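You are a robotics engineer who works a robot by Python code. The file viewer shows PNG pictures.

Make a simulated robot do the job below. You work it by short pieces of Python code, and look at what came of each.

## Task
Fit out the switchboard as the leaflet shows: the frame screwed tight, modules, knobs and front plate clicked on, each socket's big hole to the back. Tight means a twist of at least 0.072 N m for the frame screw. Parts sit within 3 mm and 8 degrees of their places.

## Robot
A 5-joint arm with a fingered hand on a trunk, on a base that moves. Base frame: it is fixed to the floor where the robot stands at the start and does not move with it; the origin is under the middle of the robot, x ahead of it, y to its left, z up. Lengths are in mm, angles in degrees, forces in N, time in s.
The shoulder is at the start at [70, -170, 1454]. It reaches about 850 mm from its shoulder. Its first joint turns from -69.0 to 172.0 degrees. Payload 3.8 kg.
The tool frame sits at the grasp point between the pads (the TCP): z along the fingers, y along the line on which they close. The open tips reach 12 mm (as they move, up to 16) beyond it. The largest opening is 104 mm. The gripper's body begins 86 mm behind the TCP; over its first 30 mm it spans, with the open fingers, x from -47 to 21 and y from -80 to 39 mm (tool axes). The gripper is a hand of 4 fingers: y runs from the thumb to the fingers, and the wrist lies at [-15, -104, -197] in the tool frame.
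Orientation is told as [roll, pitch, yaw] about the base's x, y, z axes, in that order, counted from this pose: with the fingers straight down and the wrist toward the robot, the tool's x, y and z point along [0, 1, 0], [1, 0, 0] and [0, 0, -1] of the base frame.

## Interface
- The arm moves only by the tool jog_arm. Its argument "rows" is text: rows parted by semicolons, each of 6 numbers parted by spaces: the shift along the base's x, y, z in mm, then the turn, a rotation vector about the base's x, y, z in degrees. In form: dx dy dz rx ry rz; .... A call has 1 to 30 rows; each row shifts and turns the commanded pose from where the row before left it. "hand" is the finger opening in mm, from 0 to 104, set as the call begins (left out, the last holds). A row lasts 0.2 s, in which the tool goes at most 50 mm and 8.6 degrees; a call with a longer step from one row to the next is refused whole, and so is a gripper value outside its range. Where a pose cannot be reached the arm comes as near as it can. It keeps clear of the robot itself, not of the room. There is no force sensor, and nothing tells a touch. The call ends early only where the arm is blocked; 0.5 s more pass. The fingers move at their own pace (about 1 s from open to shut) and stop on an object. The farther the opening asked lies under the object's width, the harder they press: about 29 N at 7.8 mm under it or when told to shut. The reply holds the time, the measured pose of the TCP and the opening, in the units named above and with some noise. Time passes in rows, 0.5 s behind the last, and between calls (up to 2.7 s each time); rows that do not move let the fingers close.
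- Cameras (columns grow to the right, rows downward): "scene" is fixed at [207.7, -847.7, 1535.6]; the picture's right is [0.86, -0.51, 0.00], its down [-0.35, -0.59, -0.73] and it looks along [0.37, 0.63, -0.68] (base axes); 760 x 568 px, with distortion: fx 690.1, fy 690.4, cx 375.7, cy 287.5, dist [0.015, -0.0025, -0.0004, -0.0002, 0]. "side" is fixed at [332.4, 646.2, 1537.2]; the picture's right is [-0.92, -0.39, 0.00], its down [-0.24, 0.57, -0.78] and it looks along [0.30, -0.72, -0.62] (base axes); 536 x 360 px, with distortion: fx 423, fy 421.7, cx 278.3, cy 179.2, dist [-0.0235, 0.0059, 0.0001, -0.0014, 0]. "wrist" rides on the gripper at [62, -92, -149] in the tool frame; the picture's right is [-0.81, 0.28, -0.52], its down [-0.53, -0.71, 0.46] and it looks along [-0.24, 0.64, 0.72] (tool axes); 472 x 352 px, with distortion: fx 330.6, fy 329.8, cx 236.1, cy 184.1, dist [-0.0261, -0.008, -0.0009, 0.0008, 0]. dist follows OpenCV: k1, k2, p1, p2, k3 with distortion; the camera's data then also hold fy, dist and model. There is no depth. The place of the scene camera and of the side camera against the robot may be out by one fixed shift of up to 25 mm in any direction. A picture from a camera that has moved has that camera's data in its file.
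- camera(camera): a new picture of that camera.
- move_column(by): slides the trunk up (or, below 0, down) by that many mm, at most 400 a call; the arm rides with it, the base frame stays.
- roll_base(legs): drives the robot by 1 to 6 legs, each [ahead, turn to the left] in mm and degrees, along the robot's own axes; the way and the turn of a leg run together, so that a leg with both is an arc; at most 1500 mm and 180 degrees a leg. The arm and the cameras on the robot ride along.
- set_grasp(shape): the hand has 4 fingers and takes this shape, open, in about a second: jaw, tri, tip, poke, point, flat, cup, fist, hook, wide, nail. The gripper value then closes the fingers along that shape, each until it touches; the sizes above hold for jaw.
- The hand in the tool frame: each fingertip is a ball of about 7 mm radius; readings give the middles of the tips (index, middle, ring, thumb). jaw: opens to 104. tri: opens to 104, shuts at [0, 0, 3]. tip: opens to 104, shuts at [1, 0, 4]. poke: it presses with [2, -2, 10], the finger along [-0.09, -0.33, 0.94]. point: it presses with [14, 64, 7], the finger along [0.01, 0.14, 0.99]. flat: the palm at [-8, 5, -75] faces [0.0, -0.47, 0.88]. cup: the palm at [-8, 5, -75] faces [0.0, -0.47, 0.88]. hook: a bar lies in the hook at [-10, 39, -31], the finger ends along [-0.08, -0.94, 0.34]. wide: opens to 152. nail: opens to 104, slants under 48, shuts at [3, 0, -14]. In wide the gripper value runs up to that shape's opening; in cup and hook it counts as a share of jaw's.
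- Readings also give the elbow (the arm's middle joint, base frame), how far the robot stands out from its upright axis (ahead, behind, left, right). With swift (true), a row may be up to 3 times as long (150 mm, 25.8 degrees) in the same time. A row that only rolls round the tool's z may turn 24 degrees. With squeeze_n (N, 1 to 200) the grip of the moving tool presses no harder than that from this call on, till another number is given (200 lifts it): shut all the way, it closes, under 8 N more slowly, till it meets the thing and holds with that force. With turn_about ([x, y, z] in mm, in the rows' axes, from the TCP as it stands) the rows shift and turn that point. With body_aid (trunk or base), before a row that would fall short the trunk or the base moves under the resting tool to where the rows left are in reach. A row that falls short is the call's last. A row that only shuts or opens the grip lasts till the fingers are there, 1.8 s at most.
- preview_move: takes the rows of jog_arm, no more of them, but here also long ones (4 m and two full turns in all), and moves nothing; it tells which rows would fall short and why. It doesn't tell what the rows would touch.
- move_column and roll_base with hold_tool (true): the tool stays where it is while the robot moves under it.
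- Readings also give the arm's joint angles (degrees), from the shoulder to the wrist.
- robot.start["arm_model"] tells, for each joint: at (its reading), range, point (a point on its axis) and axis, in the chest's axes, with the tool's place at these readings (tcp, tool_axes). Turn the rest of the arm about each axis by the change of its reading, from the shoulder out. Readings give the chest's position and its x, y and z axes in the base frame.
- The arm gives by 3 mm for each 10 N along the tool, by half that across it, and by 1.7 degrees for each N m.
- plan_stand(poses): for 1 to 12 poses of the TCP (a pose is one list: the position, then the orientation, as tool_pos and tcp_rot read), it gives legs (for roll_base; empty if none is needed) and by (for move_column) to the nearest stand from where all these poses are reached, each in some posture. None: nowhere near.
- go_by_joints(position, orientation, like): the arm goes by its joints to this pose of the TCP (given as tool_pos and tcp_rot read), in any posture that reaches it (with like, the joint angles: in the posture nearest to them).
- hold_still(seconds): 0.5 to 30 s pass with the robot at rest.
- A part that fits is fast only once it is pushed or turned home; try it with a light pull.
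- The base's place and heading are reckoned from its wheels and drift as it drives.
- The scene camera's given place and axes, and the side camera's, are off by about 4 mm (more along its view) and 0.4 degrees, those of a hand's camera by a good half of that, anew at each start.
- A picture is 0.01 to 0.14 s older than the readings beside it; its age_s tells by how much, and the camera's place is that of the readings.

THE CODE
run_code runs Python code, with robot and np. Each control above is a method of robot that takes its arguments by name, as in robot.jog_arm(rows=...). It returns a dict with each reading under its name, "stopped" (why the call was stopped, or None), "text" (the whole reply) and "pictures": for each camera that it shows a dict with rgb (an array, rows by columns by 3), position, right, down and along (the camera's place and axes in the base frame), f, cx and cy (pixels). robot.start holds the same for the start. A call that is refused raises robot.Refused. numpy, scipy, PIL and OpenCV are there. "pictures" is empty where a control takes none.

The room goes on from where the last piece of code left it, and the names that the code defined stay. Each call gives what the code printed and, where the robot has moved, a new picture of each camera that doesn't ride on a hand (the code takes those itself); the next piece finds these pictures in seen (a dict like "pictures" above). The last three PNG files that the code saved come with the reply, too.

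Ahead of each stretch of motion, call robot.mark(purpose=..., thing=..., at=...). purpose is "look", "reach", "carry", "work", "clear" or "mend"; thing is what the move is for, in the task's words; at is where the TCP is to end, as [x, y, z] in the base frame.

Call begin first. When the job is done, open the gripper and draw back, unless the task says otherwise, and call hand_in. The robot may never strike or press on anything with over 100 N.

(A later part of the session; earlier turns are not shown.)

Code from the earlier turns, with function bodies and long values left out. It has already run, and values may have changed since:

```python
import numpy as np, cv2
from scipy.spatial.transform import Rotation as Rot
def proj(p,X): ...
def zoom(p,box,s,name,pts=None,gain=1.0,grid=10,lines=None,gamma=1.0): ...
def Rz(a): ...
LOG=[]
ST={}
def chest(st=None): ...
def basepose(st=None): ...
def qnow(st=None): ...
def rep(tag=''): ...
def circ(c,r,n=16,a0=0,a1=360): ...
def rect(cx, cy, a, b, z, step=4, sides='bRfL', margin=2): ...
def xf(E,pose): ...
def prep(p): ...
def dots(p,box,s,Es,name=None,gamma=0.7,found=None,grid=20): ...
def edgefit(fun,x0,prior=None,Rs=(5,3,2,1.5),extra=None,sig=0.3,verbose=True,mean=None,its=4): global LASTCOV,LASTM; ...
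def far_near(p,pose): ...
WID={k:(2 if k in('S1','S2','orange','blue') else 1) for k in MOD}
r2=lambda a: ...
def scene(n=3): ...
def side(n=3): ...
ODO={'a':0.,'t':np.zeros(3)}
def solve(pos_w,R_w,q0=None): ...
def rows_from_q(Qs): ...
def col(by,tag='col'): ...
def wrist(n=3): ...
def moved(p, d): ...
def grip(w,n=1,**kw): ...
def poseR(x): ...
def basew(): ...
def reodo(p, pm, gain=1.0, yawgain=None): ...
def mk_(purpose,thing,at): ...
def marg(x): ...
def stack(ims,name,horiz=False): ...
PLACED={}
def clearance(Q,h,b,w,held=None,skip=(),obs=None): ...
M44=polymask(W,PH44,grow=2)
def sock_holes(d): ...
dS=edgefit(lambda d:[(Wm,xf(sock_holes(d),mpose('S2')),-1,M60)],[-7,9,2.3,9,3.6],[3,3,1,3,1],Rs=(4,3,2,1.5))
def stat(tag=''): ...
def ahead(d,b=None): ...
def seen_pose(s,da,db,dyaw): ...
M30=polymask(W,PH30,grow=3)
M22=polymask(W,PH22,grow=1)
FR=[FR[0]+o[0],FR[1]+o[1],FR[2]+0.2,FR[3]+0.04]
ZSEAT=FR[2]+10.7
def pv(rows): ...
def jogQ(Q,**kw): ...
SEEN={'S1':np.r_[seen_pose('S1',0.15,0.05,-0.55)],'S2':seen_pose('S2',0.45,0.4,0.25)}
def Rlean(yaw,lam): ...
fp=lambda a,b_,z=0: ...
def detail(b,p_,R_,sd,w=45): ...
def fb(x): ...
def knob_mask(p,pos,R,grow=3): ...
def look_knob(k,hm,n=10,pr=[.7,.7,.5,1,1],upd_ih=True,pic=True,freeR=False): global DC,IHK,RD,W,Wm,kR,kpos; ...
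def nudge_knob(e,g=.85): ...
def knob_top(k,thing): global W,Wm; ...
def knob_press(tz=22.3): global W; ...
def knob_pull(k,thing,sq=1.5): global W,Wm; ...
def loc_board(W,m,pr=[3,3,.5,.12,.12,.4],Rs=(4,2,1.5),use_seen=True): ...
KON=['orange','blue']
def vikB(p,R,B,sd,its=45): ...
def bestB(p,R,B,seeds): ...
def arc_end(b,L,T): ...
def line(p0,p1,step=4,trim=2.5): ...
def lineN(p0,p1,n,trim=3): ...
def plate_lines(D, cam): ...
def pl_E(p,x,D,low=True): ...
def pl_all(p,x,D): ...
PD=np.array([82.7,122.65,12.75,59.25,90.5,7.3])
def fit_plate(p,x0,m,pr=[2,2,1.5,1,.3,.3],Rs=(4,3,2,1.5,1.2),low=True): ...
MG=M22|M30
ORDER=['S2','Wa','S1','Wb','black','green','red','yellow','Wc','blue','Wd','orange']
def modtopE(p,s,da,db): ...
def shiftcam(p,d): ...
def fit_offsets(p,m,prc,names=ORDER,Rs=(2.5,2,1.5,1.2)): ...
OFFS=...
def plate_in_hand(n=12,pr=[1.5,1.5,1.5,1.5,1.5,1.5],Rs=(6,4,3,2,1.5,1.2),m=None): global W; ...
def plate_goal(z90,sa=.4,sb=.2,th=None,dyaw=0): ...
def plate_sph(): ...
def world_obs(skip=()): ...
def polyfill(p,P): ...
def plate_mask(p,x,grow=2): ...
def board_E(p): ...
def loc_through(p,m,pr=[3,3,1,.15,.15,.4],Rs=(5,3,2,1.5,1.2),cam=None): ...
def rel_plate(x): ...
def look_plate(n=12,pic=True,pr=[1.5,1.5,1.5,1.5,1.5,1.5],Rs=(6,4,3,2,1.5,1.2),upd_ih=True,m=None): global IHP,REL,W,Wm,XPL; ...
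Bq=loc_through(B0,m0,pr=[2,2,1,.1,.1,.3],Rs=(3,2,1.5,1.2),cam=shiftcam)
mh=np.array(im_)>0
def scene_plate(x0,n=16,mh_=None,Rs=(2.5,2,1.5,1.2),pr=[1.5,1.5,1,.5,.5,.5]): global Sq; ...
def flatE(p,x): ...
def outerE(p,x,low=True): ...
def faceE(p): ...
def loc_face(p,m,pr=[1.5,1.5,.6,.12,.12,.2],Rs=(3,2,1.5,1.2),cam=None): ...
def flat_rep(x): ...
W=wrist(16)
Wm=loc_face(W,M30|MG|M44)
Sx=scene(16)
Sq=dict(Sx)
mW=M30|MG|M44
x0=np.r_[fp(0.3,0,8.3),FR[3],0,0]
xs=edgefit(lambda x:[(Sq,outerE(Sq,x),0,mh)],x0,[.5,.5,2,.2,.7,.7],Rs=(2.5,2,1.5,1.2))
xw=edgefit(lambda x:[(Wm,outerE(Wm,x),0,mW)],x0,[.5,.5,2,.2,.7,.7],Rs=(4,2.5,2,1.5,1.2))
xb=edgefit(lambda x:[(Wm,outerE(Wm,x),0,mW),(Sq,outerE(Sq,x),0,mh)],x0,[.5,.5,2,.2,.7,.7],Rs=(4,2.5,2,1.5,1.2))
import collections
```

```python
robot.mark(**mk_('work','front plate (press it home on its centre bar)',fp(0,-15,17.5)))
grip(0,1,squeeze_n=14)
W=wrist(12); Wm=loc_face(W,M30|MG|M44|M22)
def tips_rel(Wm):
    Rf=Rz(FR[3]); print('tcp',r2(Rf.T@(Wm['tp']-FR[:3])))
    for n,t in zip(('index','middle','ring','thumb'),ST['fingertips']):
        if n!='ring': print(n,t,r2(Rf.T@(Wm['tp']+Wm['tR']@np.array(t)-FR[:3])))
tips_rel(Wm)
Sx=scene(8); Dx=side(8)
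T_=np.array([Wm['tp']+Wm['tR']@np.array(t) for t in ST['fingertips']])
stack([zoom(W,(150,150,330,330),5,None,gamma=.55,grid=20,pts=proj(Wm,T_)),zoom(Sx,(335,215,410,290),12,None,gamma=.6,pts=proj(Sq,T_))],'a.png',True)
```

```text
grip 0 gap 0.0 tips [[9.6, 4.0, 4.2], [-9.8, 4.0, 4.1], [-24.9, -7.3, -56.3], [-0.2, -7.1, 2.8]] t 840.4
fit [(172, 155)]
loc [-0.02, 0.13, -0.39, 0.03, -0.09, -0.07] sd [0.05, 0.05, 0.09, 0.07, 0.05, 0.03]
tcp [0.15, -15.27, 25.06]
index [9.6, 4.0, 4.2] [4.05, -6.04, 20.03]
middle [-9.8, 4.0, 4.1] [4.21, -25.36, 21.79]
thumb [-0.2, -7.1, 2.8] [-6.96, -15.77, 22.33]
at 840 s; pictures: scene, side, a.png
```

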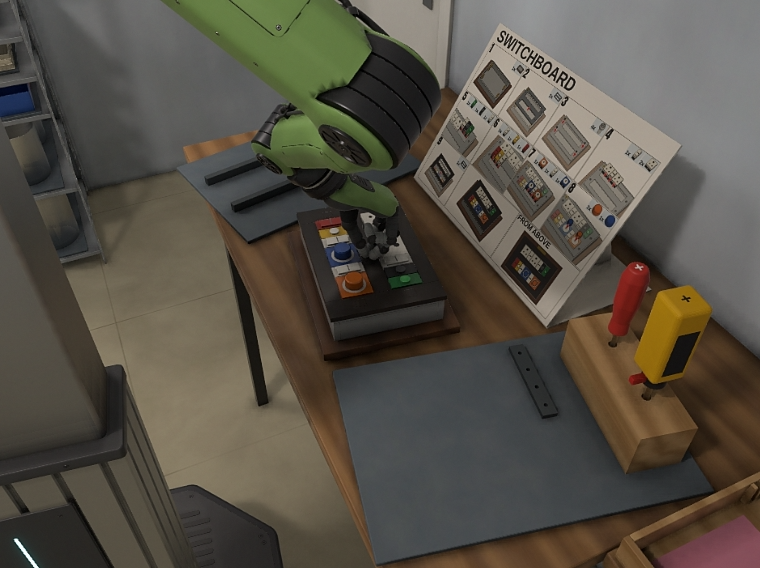

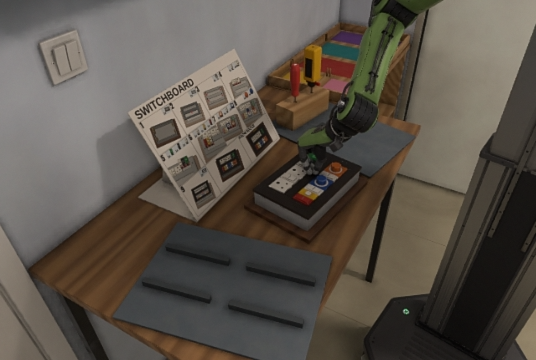

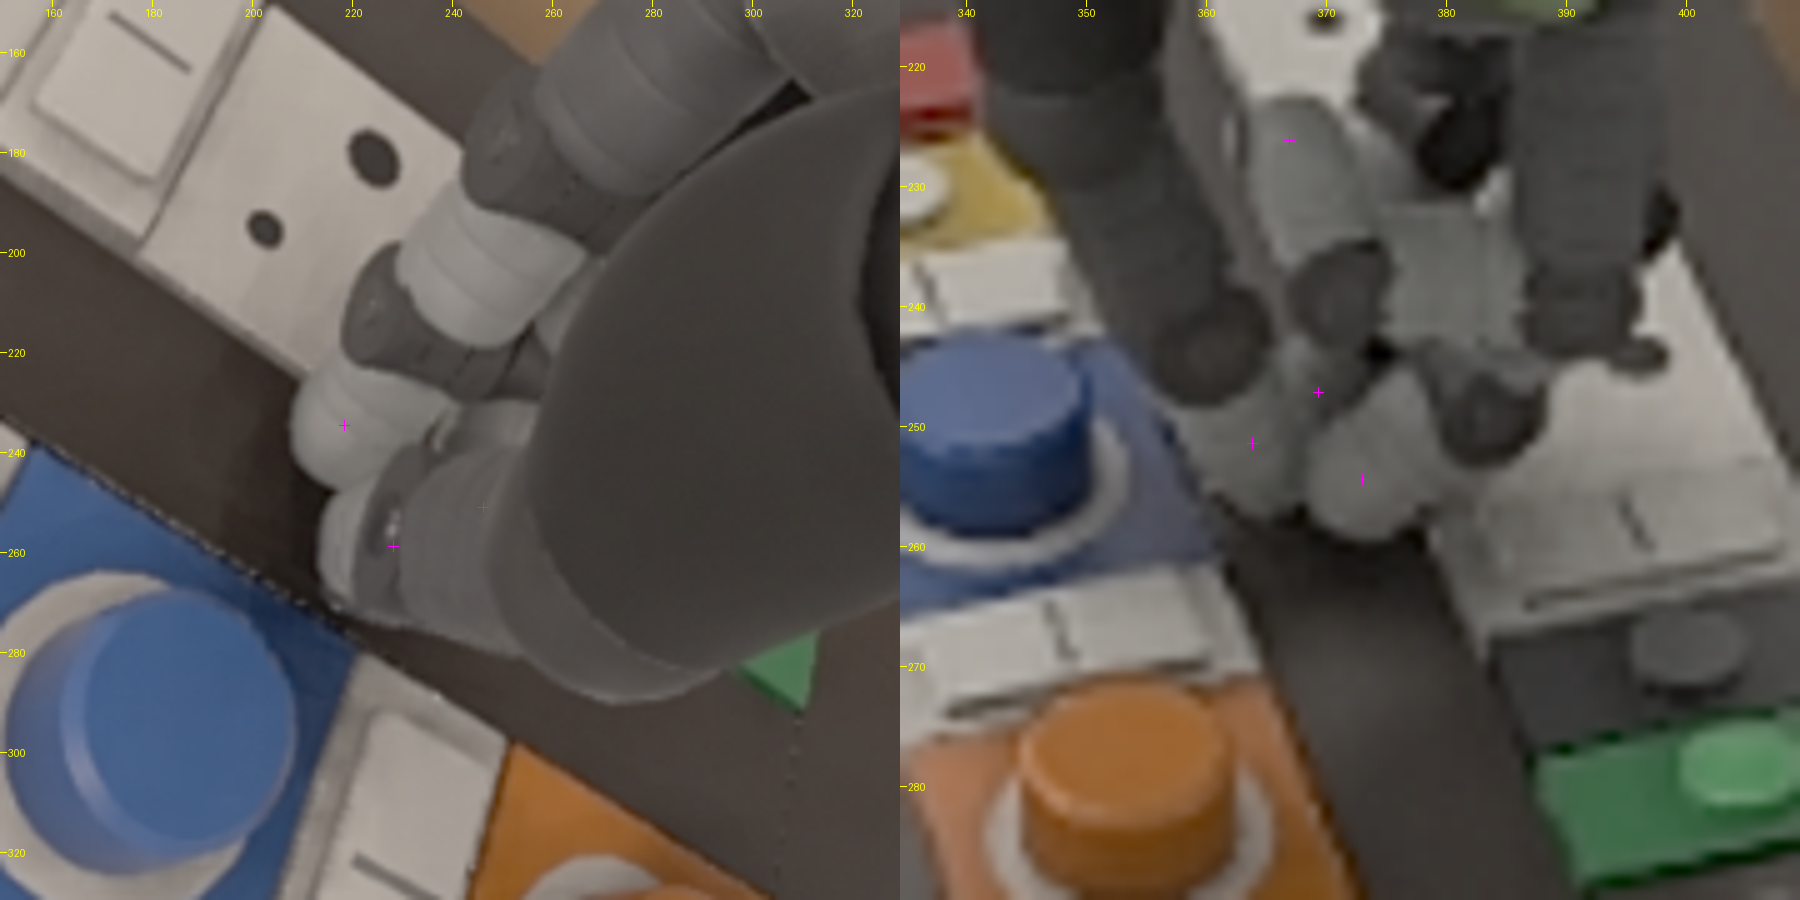

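```python
def meas_plate(z0=8.3,pic=True,mW=None,mh_=None):
    global W,Wm,Sq,xb
    mW=(M30|MG|M44|M22) if mW is None else mW; mh_=mh if mh_ is None else mh_
    W=wrist(16); Wm=loc_face(W,mW); tips_rel(Wm)
    Sx=scene(16); prep(Sx); Sq=dict(Sx)
    for k in ('position','right','down','along'): Sq[k]=Bq[k]
    x0=np.r_[fp(0.15,0,z0),FR[3],0,0]
    xs=edgefit(lambda x:[(Sq,outerE(Sq,x),0,mh_)],x0,[.3,.3,2,.2,.7,.7],Rs=(2.5,2,1.5,1.2)); flat_rep(xs)
    xw=edgefit(lambda x:[(Wm,outerE(Wm,x),0,mW)],x0,[.3,.3,2,.2,.7,.7],Rs=(4,2.5,2,1.5,1.2)); flat_rep(xw)
    xb=edgefit(lambda x:[(Wm,outerE(Wm,x),0,mW),(Sq,outerE(Sq,x),0,mh_)],x0,[.5,.5,2,.2,.7,.7],Rs=(4,2.5,2,1.5,1.2)); flat_rep(xb)
    if pic:
        dots(Wm,(0,20,400,352),4,[Wm['E'][0],outerE(Wm,xb)],'a.png',gamma=.55)
        dots(Sq,(290,195,460,345),8,[outerE(Sq,xb)],'b.png',gamma=.6)
W_pre=W; S_pre=Sq
z1=Wm['tp'][2]; col(-10.5); stat('press'); meas_plate(); print('compression',r2(10.5-(z1-Wm['tp'][2])))
```

```text
press t 841.3 z 874.0 rot [-4.4, -0.2, -14.1] gap 0.0 tips [7.8, 1.9, 4.1] [-8.6, 1.7, 3.5] [0.1, -3.8, 2.0] trunk 72.0
fit [(167, 151)]
loc [0.3, 0.46, -0.18, -0.01, -0.13, 0.01] sd [0.05, 0.04, 0.09, 0.07, 0.05, 0.03]
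tcp [-0.04, -15.1, 20.57]
index [7.8, 1.9, 4.1] [1.84, -7.63, 15.89]
middle [-8.6, 1.7, 3.5] [1.72, -23.93, 17.75]
thumb [0.1, -3.8, 2.0] [-3.83, -15.18, 18.55]
fit [(206, 160)]
plate a,b,top [0.13, -0.24, 8.18] yaw -0.17 corner tops {'BL': 8.3, 'BR': 7.98, 'FL': 8.38, 'FRt': 8.06}
fit [(53, 53)]
plate a,b,top [0.11, 0.05, 8.04] yaw 0.0 corner tops {'BL': 8.55, 'BR': 8.04, 'FL': 8.04, 'FRt': 7.53}
fit [(53, 53), (205, 157)]
plate a,b,top [0.09, 0.04, 8.13] yaw -0.05 corner tops {'BL': 8.56, 'BR': 7.88, 'FL': 8.38, 'FRt': 7.69}
compression 6.01
at 841 s; pictures: scene, side, a.png, b.png
```

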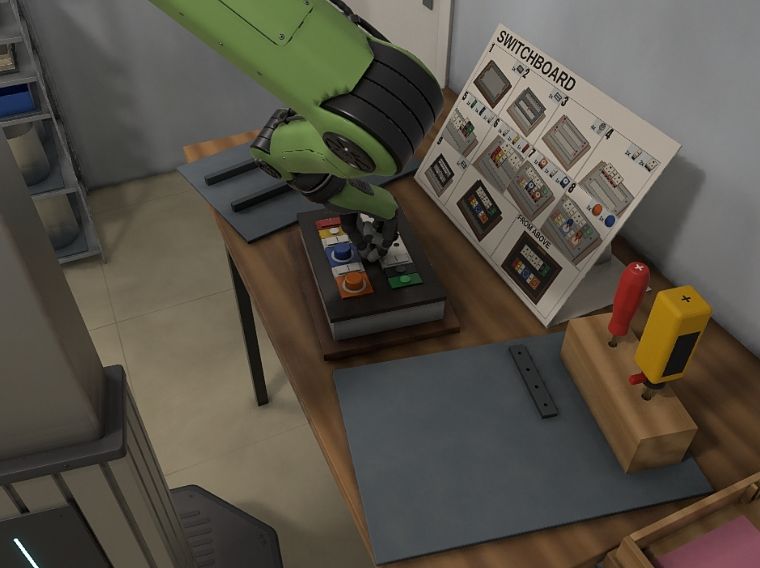

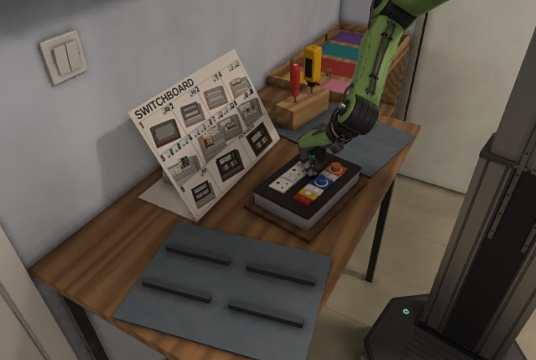

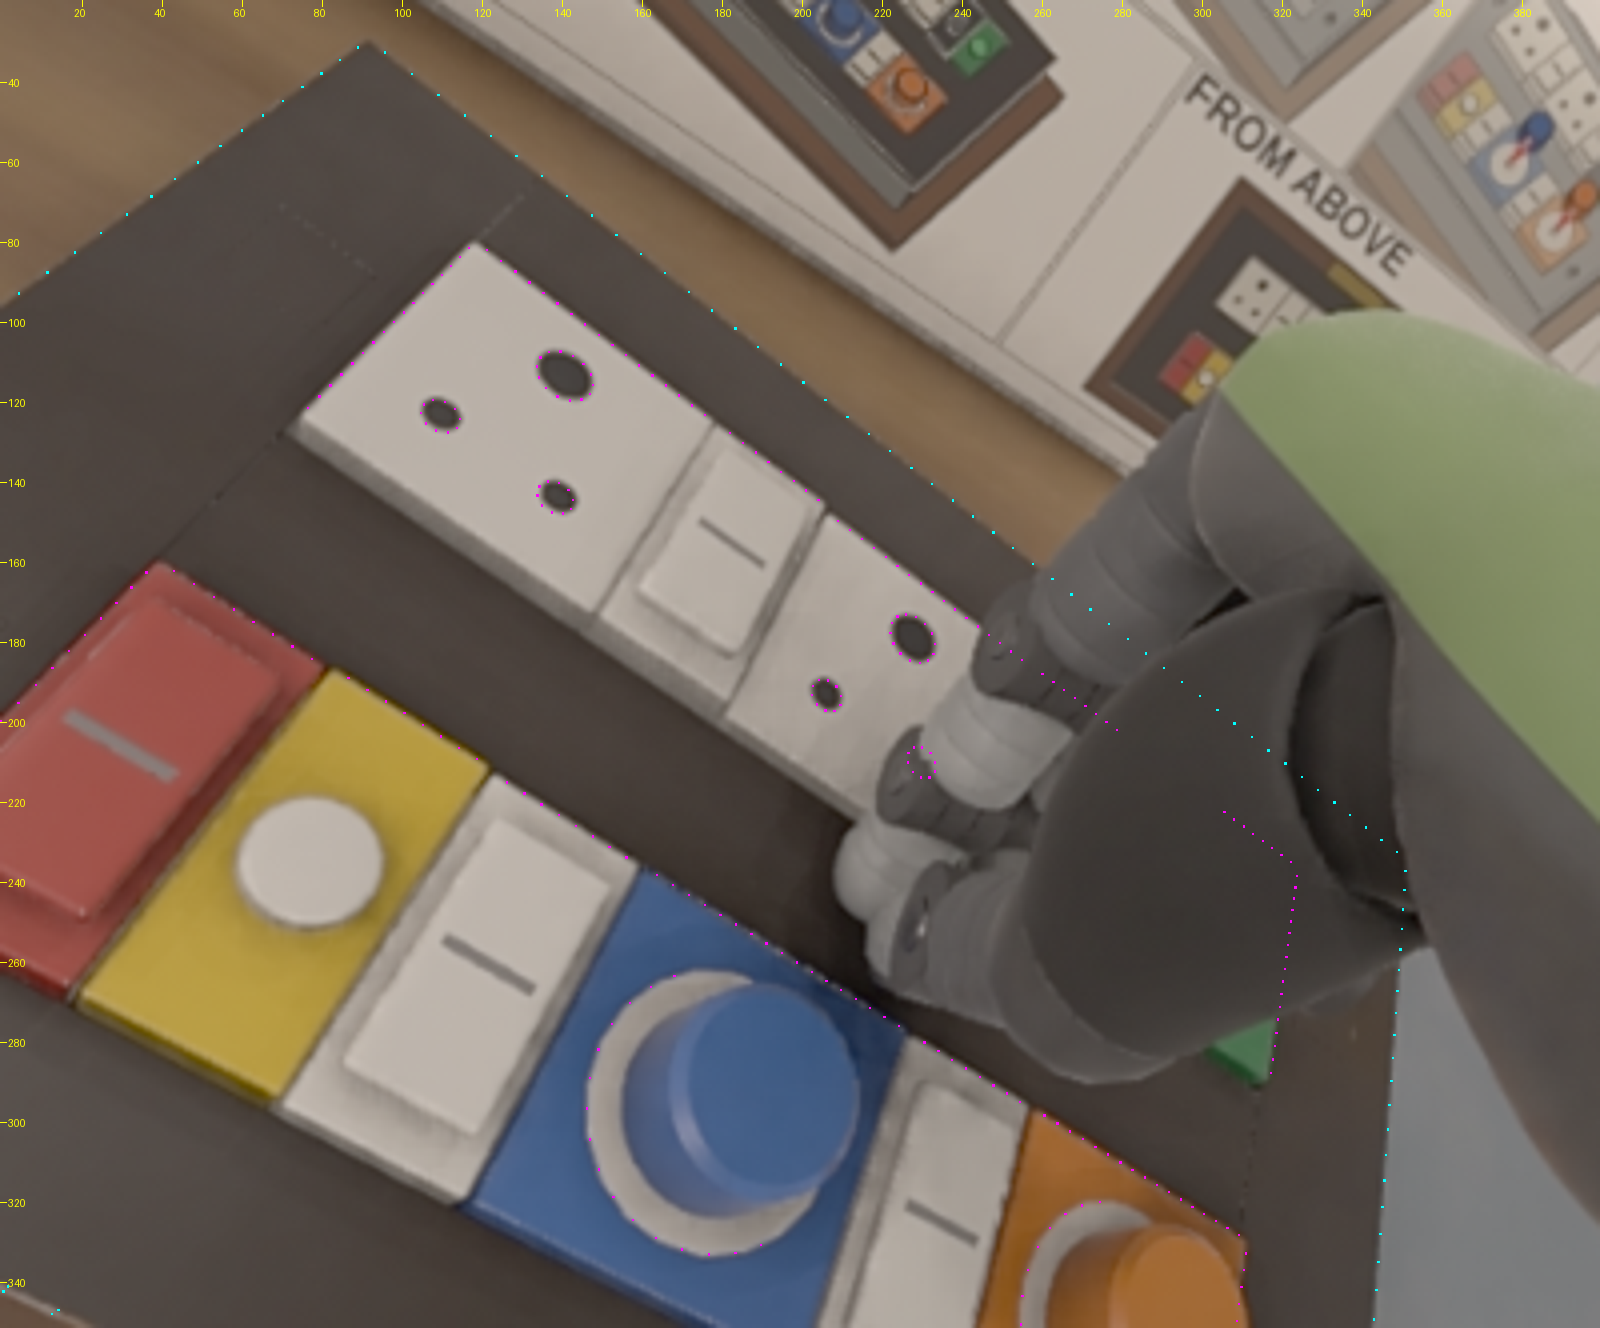

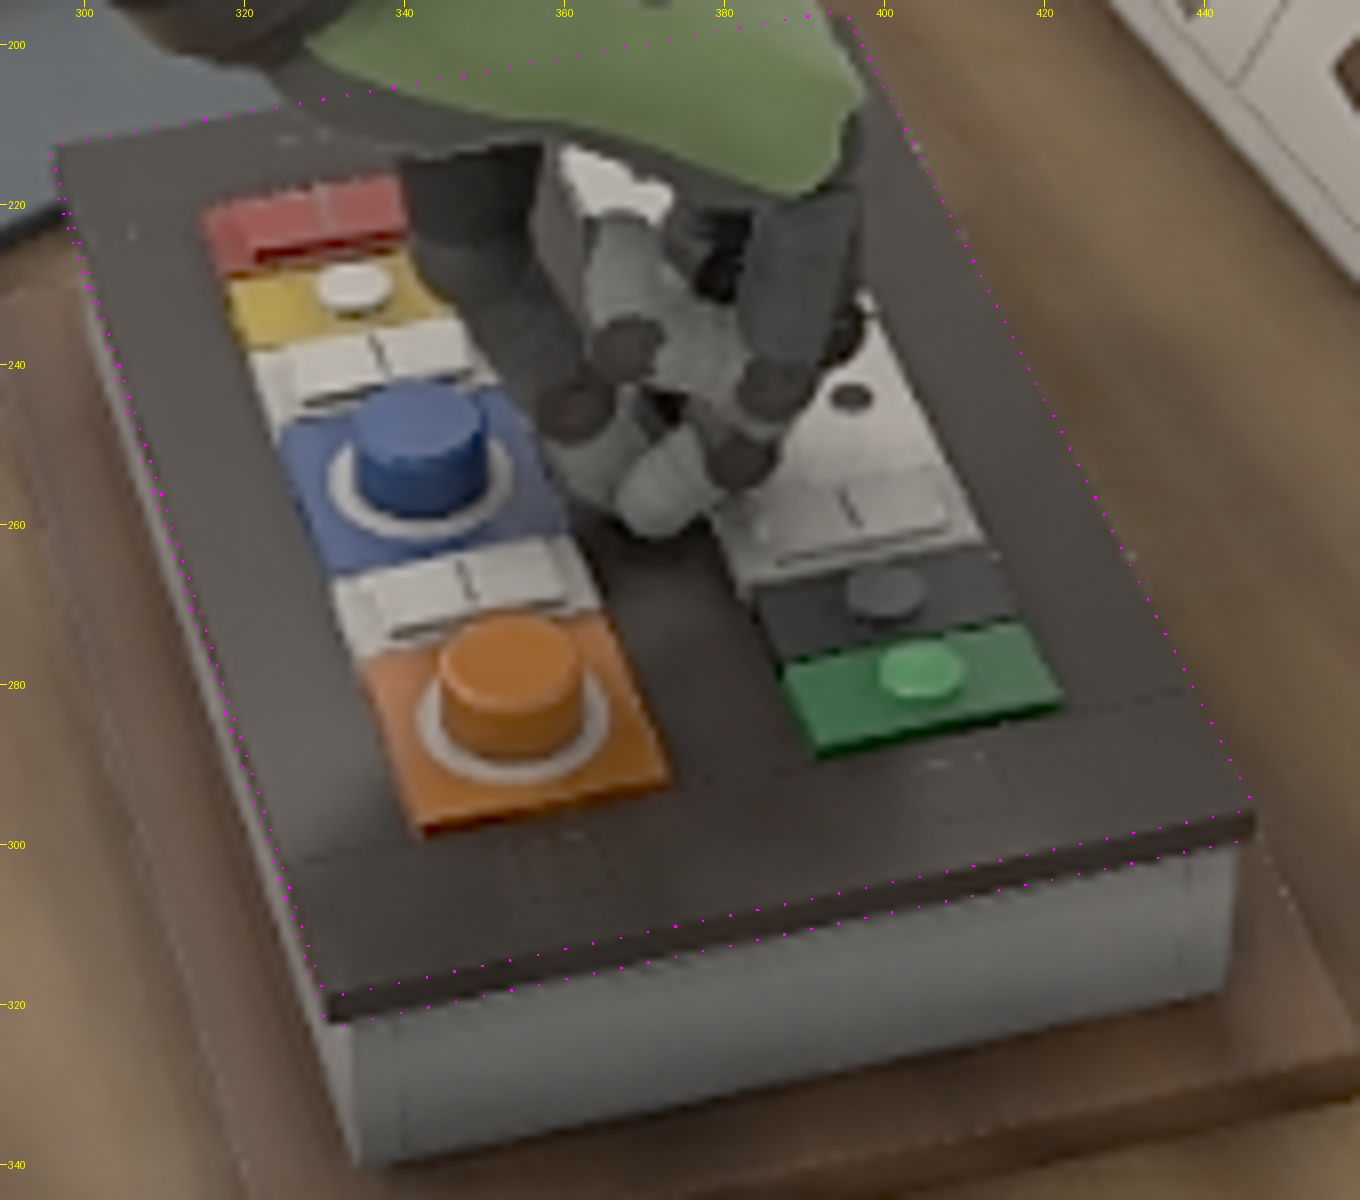

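```python
S_p1=Sq; W_p1=W
z1=Wm['tp'][2]; col(-3.5); stat('press2'); meas_plate(pic=False); print('more compression',r2(3.5-(z1-Wm['tp'][2])))
stack([zoom(p,(320,280,400,330),10,None,gamma=.6) for p in (S_pre,S_p1,Sq)],'b.png')
stack([zoom(p,(60,110,260,290),4.5,None,gamma=.55,grid=20) for p in (W_p1,W)],'a.png',True)
```

```text
press2 t 842.0 z 873.7 rot [-4.2, -0.5, -14.1] gap 0.0 tips [8.4, 2.3, 3.5] [-8.6, 1.7, 3.5] [0.1, -3.8, 2.0] trunk 75.0
fit [(167, 153)]
loc [0.18, 0.12, -0.04, -0.08, -0.13, 0.01] sd [0.05, 0.04, 0.09, 0.07, 0.05, 0.03]
tcp [0.34, -14.94, 20.23]
index [8.4, 2.3, 3.5] [2.64, -6.8, 16.15]
middle [-8.6, 1.7, 3.5] [2.12, -23.76, 17.39]
thumb [0.1, -3.8, 2.0] [-3.44, -15.01, 18.19]
fit [(204, 158)]
plate a,b,top [0.12, -0.24, 8.19] yaw -0.17 corner tops {'BL': 8.33, 'BR': 8.0, 'FL': 8.39, 'FRt': 8.06}
fit [(53, 53)]
plate a,b,top [0.11, 0.07, 8.01] yaw -0.03 corner tops {'BL': 8.42, 'BR': 8.09, 'FL': 7.93, 'FRt': 7.6}
fit [(52, 52), (204, 158)]
plate a,b,top [0.12, 0.03, 8.1] yaw -0.08 corner tops {'BL': 8.45, 'BR': 7.86, 'FL': 8.34, 'FRt': 7.75}
more compression 3.16
at 842 s; pictures: scene, side, b.png, a.png
```

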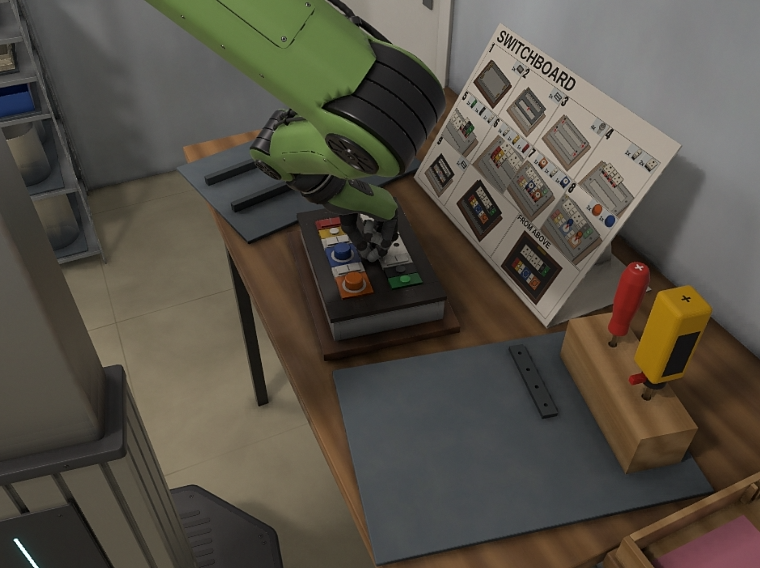

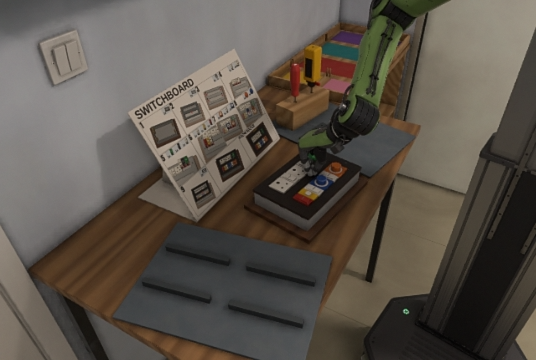

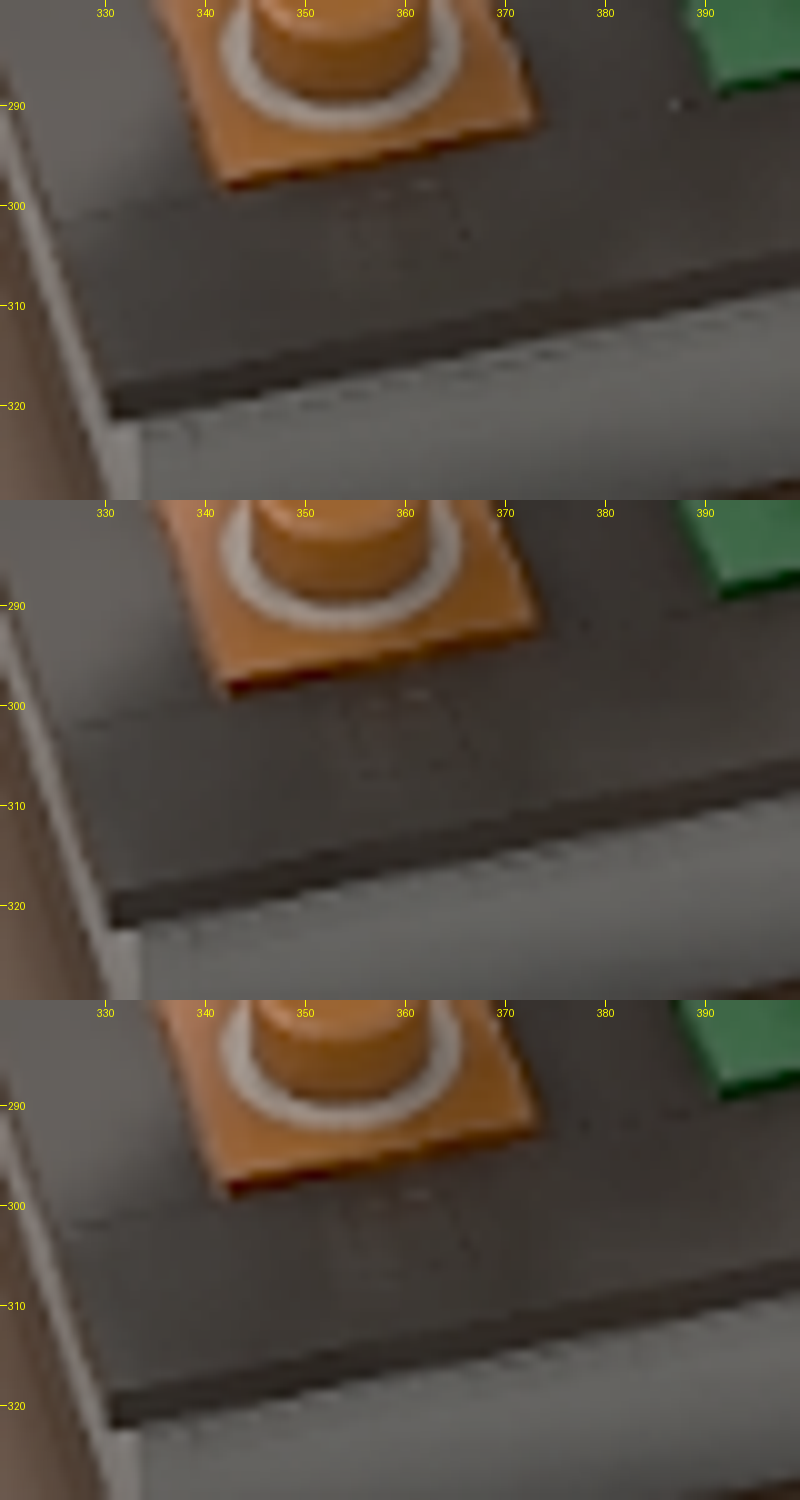

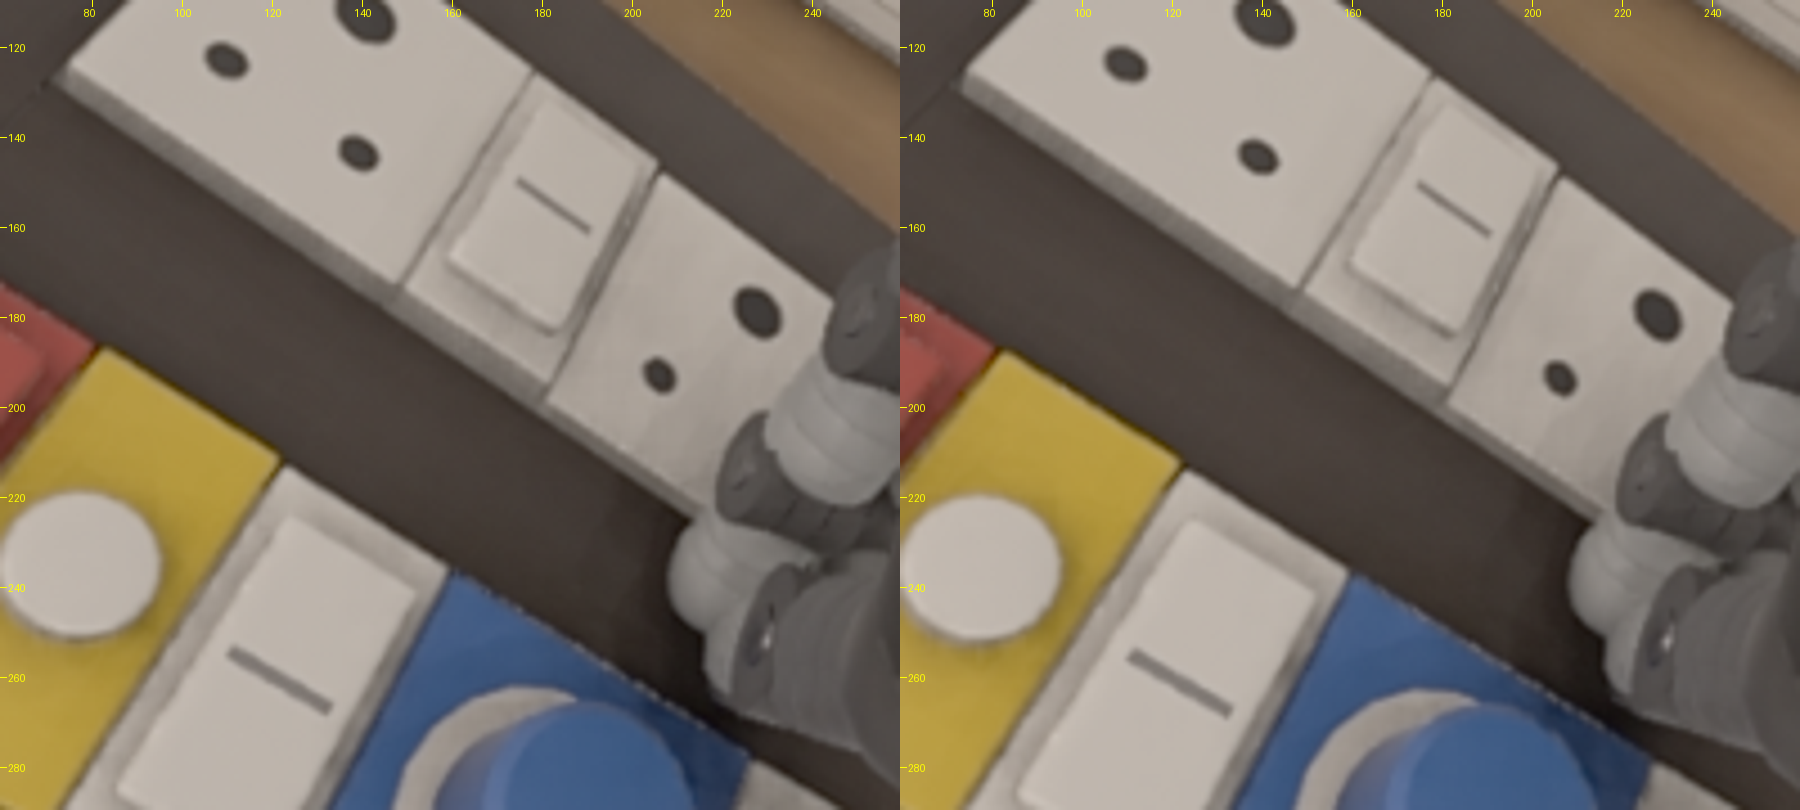

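```python
robot.mark(**mk_('work','front plate (light pull at its end)',fp(0,-138,8)))
col(18.5); stat('up'); meas_plate(pic=False); S_up=Sq
```

```text
up t 842.9 z 881.9 rot [-4.9, 0.3, -13.8] gap 0.0 tips [8.3, 2.5, 3.8] [-8.6, 1.7, 3.5] [0.1, -3.8, 2.0] trunk 57.0
fit [(173, 161)]
loc [-0.18, 0.03, -0.21, 0.02, -0.25, -0.09] sd [0.05, 0.05, 0.08, 0.06, 0.05, 0.03]
tcp [-0.68, -15.34, 29.04]
index [8.3, 2.5, 3.8] [1.75, -7.37, 24.56]
middle [-8.6, 1.7, 3.5] [1.09, -24.19, 26.27]
thumb [0.1, -3.8, 2.0] [-4.48, -15.44, 27.05]
fit [(206, 158)]
plate a,b,top [0.07, -0.23, 8.21] yaw -0.14 corner tops {'BL': 8.3, 'BR': 8.0, 'FL': 8.41, 'FRt': 8.11}
fit [(53, 53)]
plate a,b,top [0.15, 0.04, 8.1] yaw -0.02 corner tops {'BL': 8.37, 'BR': 8.17, 'FL': 8.03, 'FRt': 7.83}
fit [(53, 53), (204, 160)]
plate a,b,top [0.07, -0.03, 8.2] yaw -0.05 corner tops {'BL': 8.51, 'BR': 7.95, 'FL': 8.44, 'FRt': 7.88}
at 843 s; pictures: scene, side
```

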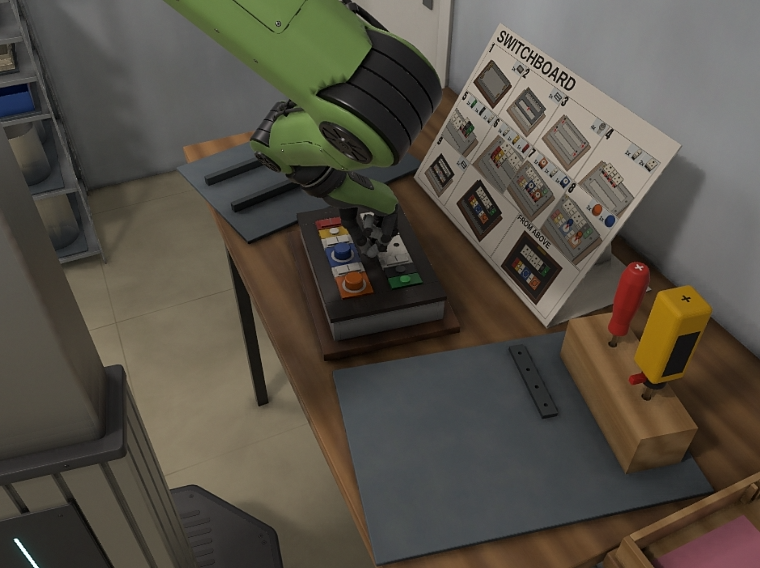

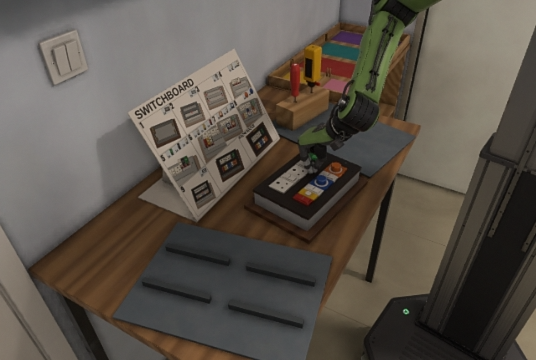

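```python
seenb=[]
for t_,s_ in LOG:
    b_=tuple(np.round(np.array(s_['robot x, y, heading'])/[5,5,2])*[5,5,2])
    if not seenb or seenb[-1][0]!=b_: seenb.append((b_,s_['clock']))
print([(tuple(int(v) for v in b_),c) for b_,c in seenb[-25:]])
print(ST['stands out'],basew(),basepose())
print([(n,r2(c),r2(hf),r2(y)) for n,c,hf,y in world_obs()])
for d in (0,80,156):
    b_=ahead(d); 
    for h_ in (ST['chest position'][2],ST['chest position'][2]-24):
        print(d,h_,clearance(np.array([qnow()]),np.array([h_]),b_,2))
```

```text
[((0, -5, 0), 0.0), ((115, 420, 10), 8.7), ((45, -365, 62), 38.1), ((115, -235, 62), 104.0), ((40, -370, 62), 161.6), ((115, -230, 62), 229.1), ((40, -375, 62), 262.6), ((90, -285, 62), 312.8), ((90, -290, 62), 316.3), ((90, -285, 62), 319.5), ((90, -290, 62), 320.4), ((90, -285, 62), 325.8), ((90, -290, 62), 326.7), ((90, -285, 62), 350.5), ((90, -290, 62), 351.8), ((-35, -515, 62), 361.2), ((80, -305, 62), 397.7), ((50, -350, 62), 443.2), ((80, -300, 62), 562.9), ((40, -370, 62), 649.6), ((110, -190, 76), 806.3)]
[272.0, 272.0, 309.0, 505.0] [ 112.8 -194.6   75.1] [ 111.3 -193.7   75.5]
[('table', [795.4, -38.0, 783.0], [350.0, 700.0, 20.0], -6.3), ('box', [600.65, -154.19, 834.0], [80.0, 120.0, 19.1], -14.78), ('board', [600.65, -154.19, 809.0], [100.0, 140.0, 6.0], -14.78), ('rails', [570.0, 170.0, 811.0], [75.0, 75.0, 8.0], 0.0), ('block', [753.0, -526.0, 842.0], [88.0, 40.0, 35.5], 72.0), ('S1', [651.91, -97.81, 858.0], [22.5, 22.5, 5.5], -14.74), ('W2', [643.33, -130.44, 858.0], [22.5, 11.0, 8.5], -14.74), ('W4', [626.15, -195.72, 858.0], [22.5, 11.0, 8.5], -14.74), ('S2', [634.74, -163.08, 858.0], [22.5, 22.5, 5.5], -14.74), ('black', [620.43, -217.48, 858.0], [22.5, 11.0, 8.5], -14.74), ('green', [614.71, -239.24, 858.0], [22.5, 11.0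, 8.5], -14.74), ('yellow', [579.42, -90.37, 858.0], [22.5, 11.0, 8.5], -14.74), ('red', [585.14, -68.61, 858.0], [22.5, 11.0, 8.5], -14.74), ('W1', [573.69, -112.13, 858.0], [22.5, 11.0, 8.5], -14.74), ('orange', [547.94, -210.05, 858.0], [22.5, 22.5, 8.5], -14.74), ('orange-shaft', [547.94, -210.05, 870.0], [11.0, 11.0, 9.0], 0.0), ('blue', [565.11, -144.77, 858.0], [22.5, 22.5, 8.5], -14.74), ('blue-shaft', [565.11, -144.77, 870.0], [11.0, 11.0, 9.0], 0.0), ('W3', [556.52, -177.41, 858.0], [22.5, 11.0, 8.5], -14.74), ('knobblue', [565.19, -144.48, 813.0], [11.0, 11.0, 7.0], 0.0), ('knoborange', [547.99, -209.85, 813.0], [11.0, 11.0, 7.0], 0.0), ('strip', [687.5, -441.5, 811.0], [10.0, 61.0, 5.0], -17.8), ('trigger', [716.39, -558.64, 915.15], [9.0, 7.0, 7.0], -15.0)]
0 1429.8 (array([5.3]), [('tip', 'blue')])
0 1405.8 (array([-7.4]), [('tip', 'box')])
80 1429.8 (array([5.3]), [('tip', 'yellow')])
80 1405.8 (array([-7.4]), [('tip', 'box')])
156 1429.8 (array([20.5]), [('tip', 'box')])
156 1405.8 (array([3.3]), [('tip', 'box')])
at 843 s; pictures: none, as the robot has not moved
```

```python
print(qnow(), r2(np.degrees(Rot.from_matrix(Rz(FR[3]).T@Wm['tR']@Rlean(0,0).T).as_rotvec())))
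for yaw in (-14.7,-8,0):
  for lam in (0,-5,-10,-15,-20):
    R=Rlean(yaw,lam); p=fp(0,140,6)
    x,e=solve(p,R,qnow()); print(yaw,lam,r2(x),r2(e))
```

```text
[-45.5  44.8 111.1 -79.3 116.9] [-4.8, 0.08, 0.49]
-14.7 0 [-18.92, 38.55, 104.08, -88.98, 101.53, 1379.0] 0.0
-14.7 -5 [-15.52, 37.48, 102.63, -94.16, 96.24, 1374.99] 0.0
-14.7 -10 [-12.25, 37.04, 102.01, -100.12, 91.22, 1363.92] 0.0
-14.7 -15 [-9.01, 37.17, 102.22, -106.91, 86.26, 1345.38] 0.0
-14.7 -20 [-5.62, 37.91, 103.27, -114.61, 81.1, 1318.42] 0.0
-8 0 [-21.4, 39.78, 104.87, -83.88, 98.04, 1381.37] 0.0
-8 -5 [-18.06, 38.71, 104.15, -89.72, 92.69, 1375.42] 0.0
-8 -10 [-14.86, 38.3, 104.28, -96.35, 87.65, 1362.25] 0.0
-8 -15 [-11.65, 38.48, 105.18, -103.75, 82.66, 1341.72] 0.02
-8 -20 [-8.2, 39.24, 106.81, -111.99, 77.47, 1313.02] 0.0
0 0 [-24.17, 41.14, 105.05, -77.16, 93.85, 1386.18] 0.01
0 -5 [-21.01, 40.11, 105.16, -83.66, 88.54, 1378.41] 0.01
0 -10 [-17.99, 39.75, 106.13, -90.93, 83.58, 1363.36] 0.0
0 -15 [-14.9, 39.96, 107.78, -98.9, 78.67, 1341.24] 0.02
0 -20 [-11.51, 40.7, 110.02, -107.61, 73.55, 1311.54] 0.0
at 843 s; pictures: none, as the robot has not moved
```

```python
reodo(W,Wm,.8,.3)
LAMP=-9
Rp=Rlean(-14.7,LAMP)
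tipM=np.array(ST['fingertips'][1])
# middle fingertip ball 2.5 mm outside the plate's left end, level with its lower edge
ball=fp(0,122.65+7.3+2.5,2.0); pp=ball-Rp@tipM; print('tcp',r2(Rz(FR[3]).T@(pp-FR[:3])))
xt,e=solve(pp,Rp,qnow()); print(r2(xt),e,marg(xt))
h0=chest()[0][2]; n=5
Q=np.array([qnow()+(xt[:5]-qnow())*s for s in np.linspace(0,1,n+1)])
rows=rows_from_q(Q); print(r2(rows)); print(pv(rows))
W0=wrist(3); P=W0['tp']+np.cumsum(rows[:,:3],0)@Rz(ODO['a']).T
print(r2((P-FR[:3])@Rz(FR[3])))
Qf=np.array([qnow()+(xt[:5]-qnow())*s for s in np.linspace(0,1,21)])
c_,w_=clearance(Qf,np.full(21,h0),basew(),2); print(r2(c_),w_[::4])
print(clearance(np.array([xt[:5]]),np.array([xt[5]]),basew(),2), xt[5]-h0)
obs=world_obs(); detail(basew(),pp,Rp,xt[:5],2)
```

```text
tcp [-1.71, 141.49, 4.11]
[-12.66, 37.08, 102.62, -99.59, 92.05, 1361.62] 0.002386266236838479 15.411520955522633
[[12.55, 29.84, 3.84, -0.88, -1.03, -0.06], [10.07, 30.13, 6.15, -0.89, -0.42, -0.18], [7.61, 30.45, 8.52, -0.87, 0.18, -0.19], [5.18, 30.75, 11.0, -0.8, 0.76, -0.1], [2.83, 30.98, 13.64, -0.7, 1.31, 0.08]]
every row is in reach
[[4.1, 16.68, 33.09], [6.37, 48.37, 39.24], [6.17, 79.75, 47.76], [3.55, 110.83, 58.76], [-1.41, 141.54, 72.4]]
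[5.24, 6.15, 7.69, 7.11, 7.18, 8.44, 9.88, 11.93, 15.14, 17.18, 20.12, 22.29, 24.61, 27.0, 29.75, 33.97, 39.32, 44.7, 50.94, 57.81, 62.98] [('tip', 'blue'), ('tip', 'W2'), ('tip', 'W2'), ('tip', 'S1'), ('tip', 'S1'), ('tip', 'box')]
(array([3.8]), [('tip', 'box')]) -68.18099101041753
[ 113. -194.   75.] [ -13.   37.  103. -100.   92. 1362.] 0.0 m15 ['upper 151 orange-shaft', 'fore 142 blue-shaft', 'wrist 86 red', 'cam 150 rails'] [[0.07, -0.0, -0.33, 0.27, -0.04, 1.01], [0.18, -0.01, 0.08, -0.22, -0.11, -1.08]]
at 843 s; pictures: scene, side
```

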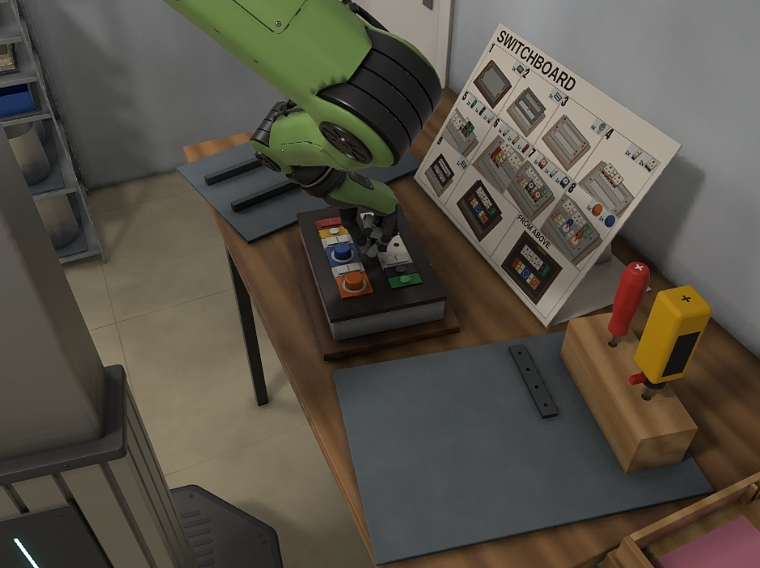

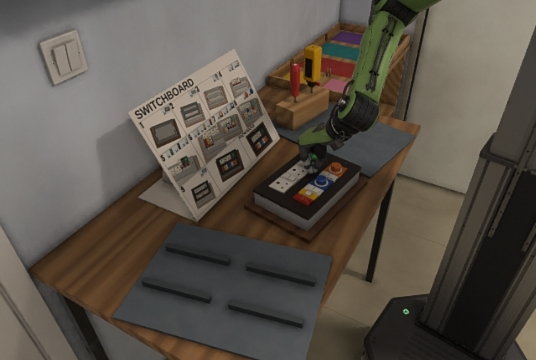

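```python
robot.mark(**mk_('work','front plate (light pull at its left rim)',pp))
Q=np.array([qnow()+(xt[:5]-qnow())*s for s in np.linspace(0,1,6)])
jogQ(Q); rep()
XP=np.r_[fp(0.1,0,8.15),FR[3]-0.05,0,0]
def loc_plate(p,m,pr=[3,3,1,.15,.15,.4],Rs=(6,4,3,2,1.5,1.2)):
    for k_ in KON: m=m|knob_mask(p,np.r_[SEEN[k_][:2],ZSEAT],np.eye(3),grow=2)
    E=faceE(p); E2=outerE(p,XP)
    d=edgefit(lambda d:[(moved(p,d),E,0,m),(moved(p,d),E2,0,m)],np.zeros(6),pr,Rs=Rs); q=moved(p,d); q['E']=[E,E2]; q['m']=m; print('loc',r2(d),'sd',r2(np.sqrt(np.diag(LASTCOV)))); return q
W=wrist(12); Wm=loc_plate(W,MG|M22); tips_rel(Wm)
dots(Wm,(60,80,472,352),4,Wm['E'],'a.png',gamma=.55)
```

```text
t 844.4 tcp [631.4, -14.4, 926.2] [-9.1, 0.0, -14.4] gap 0.0 q [-12.7  37.1 102.8 -99.9  92. ] h 1428.9 base [ 111.6 -193.8   75.4] model err [-0.2 -0.8  0.8] [0.05, 0.0, 0.0] 
fit [(69, 68), (55, 48)]
loc [0.35, -0.61, -1.38, -0.18, -0.07, 0.08] sd [0.17, 0.17, 0.44, 0.08, 0.1, 0.04]
tcp [-0.99, 139.38, 71.53]
index [8.3, 2.5, 3.8] [1.51, 146.95, 66.44]
middle [-8.6, 1.7, 3.5] [0.72, 130.32, 69.47]
thumb [0.1, -3.8, 2.0] [-4.79, 139.15, 69.54]
at 844 s; pictures: scene, side, a.png
```

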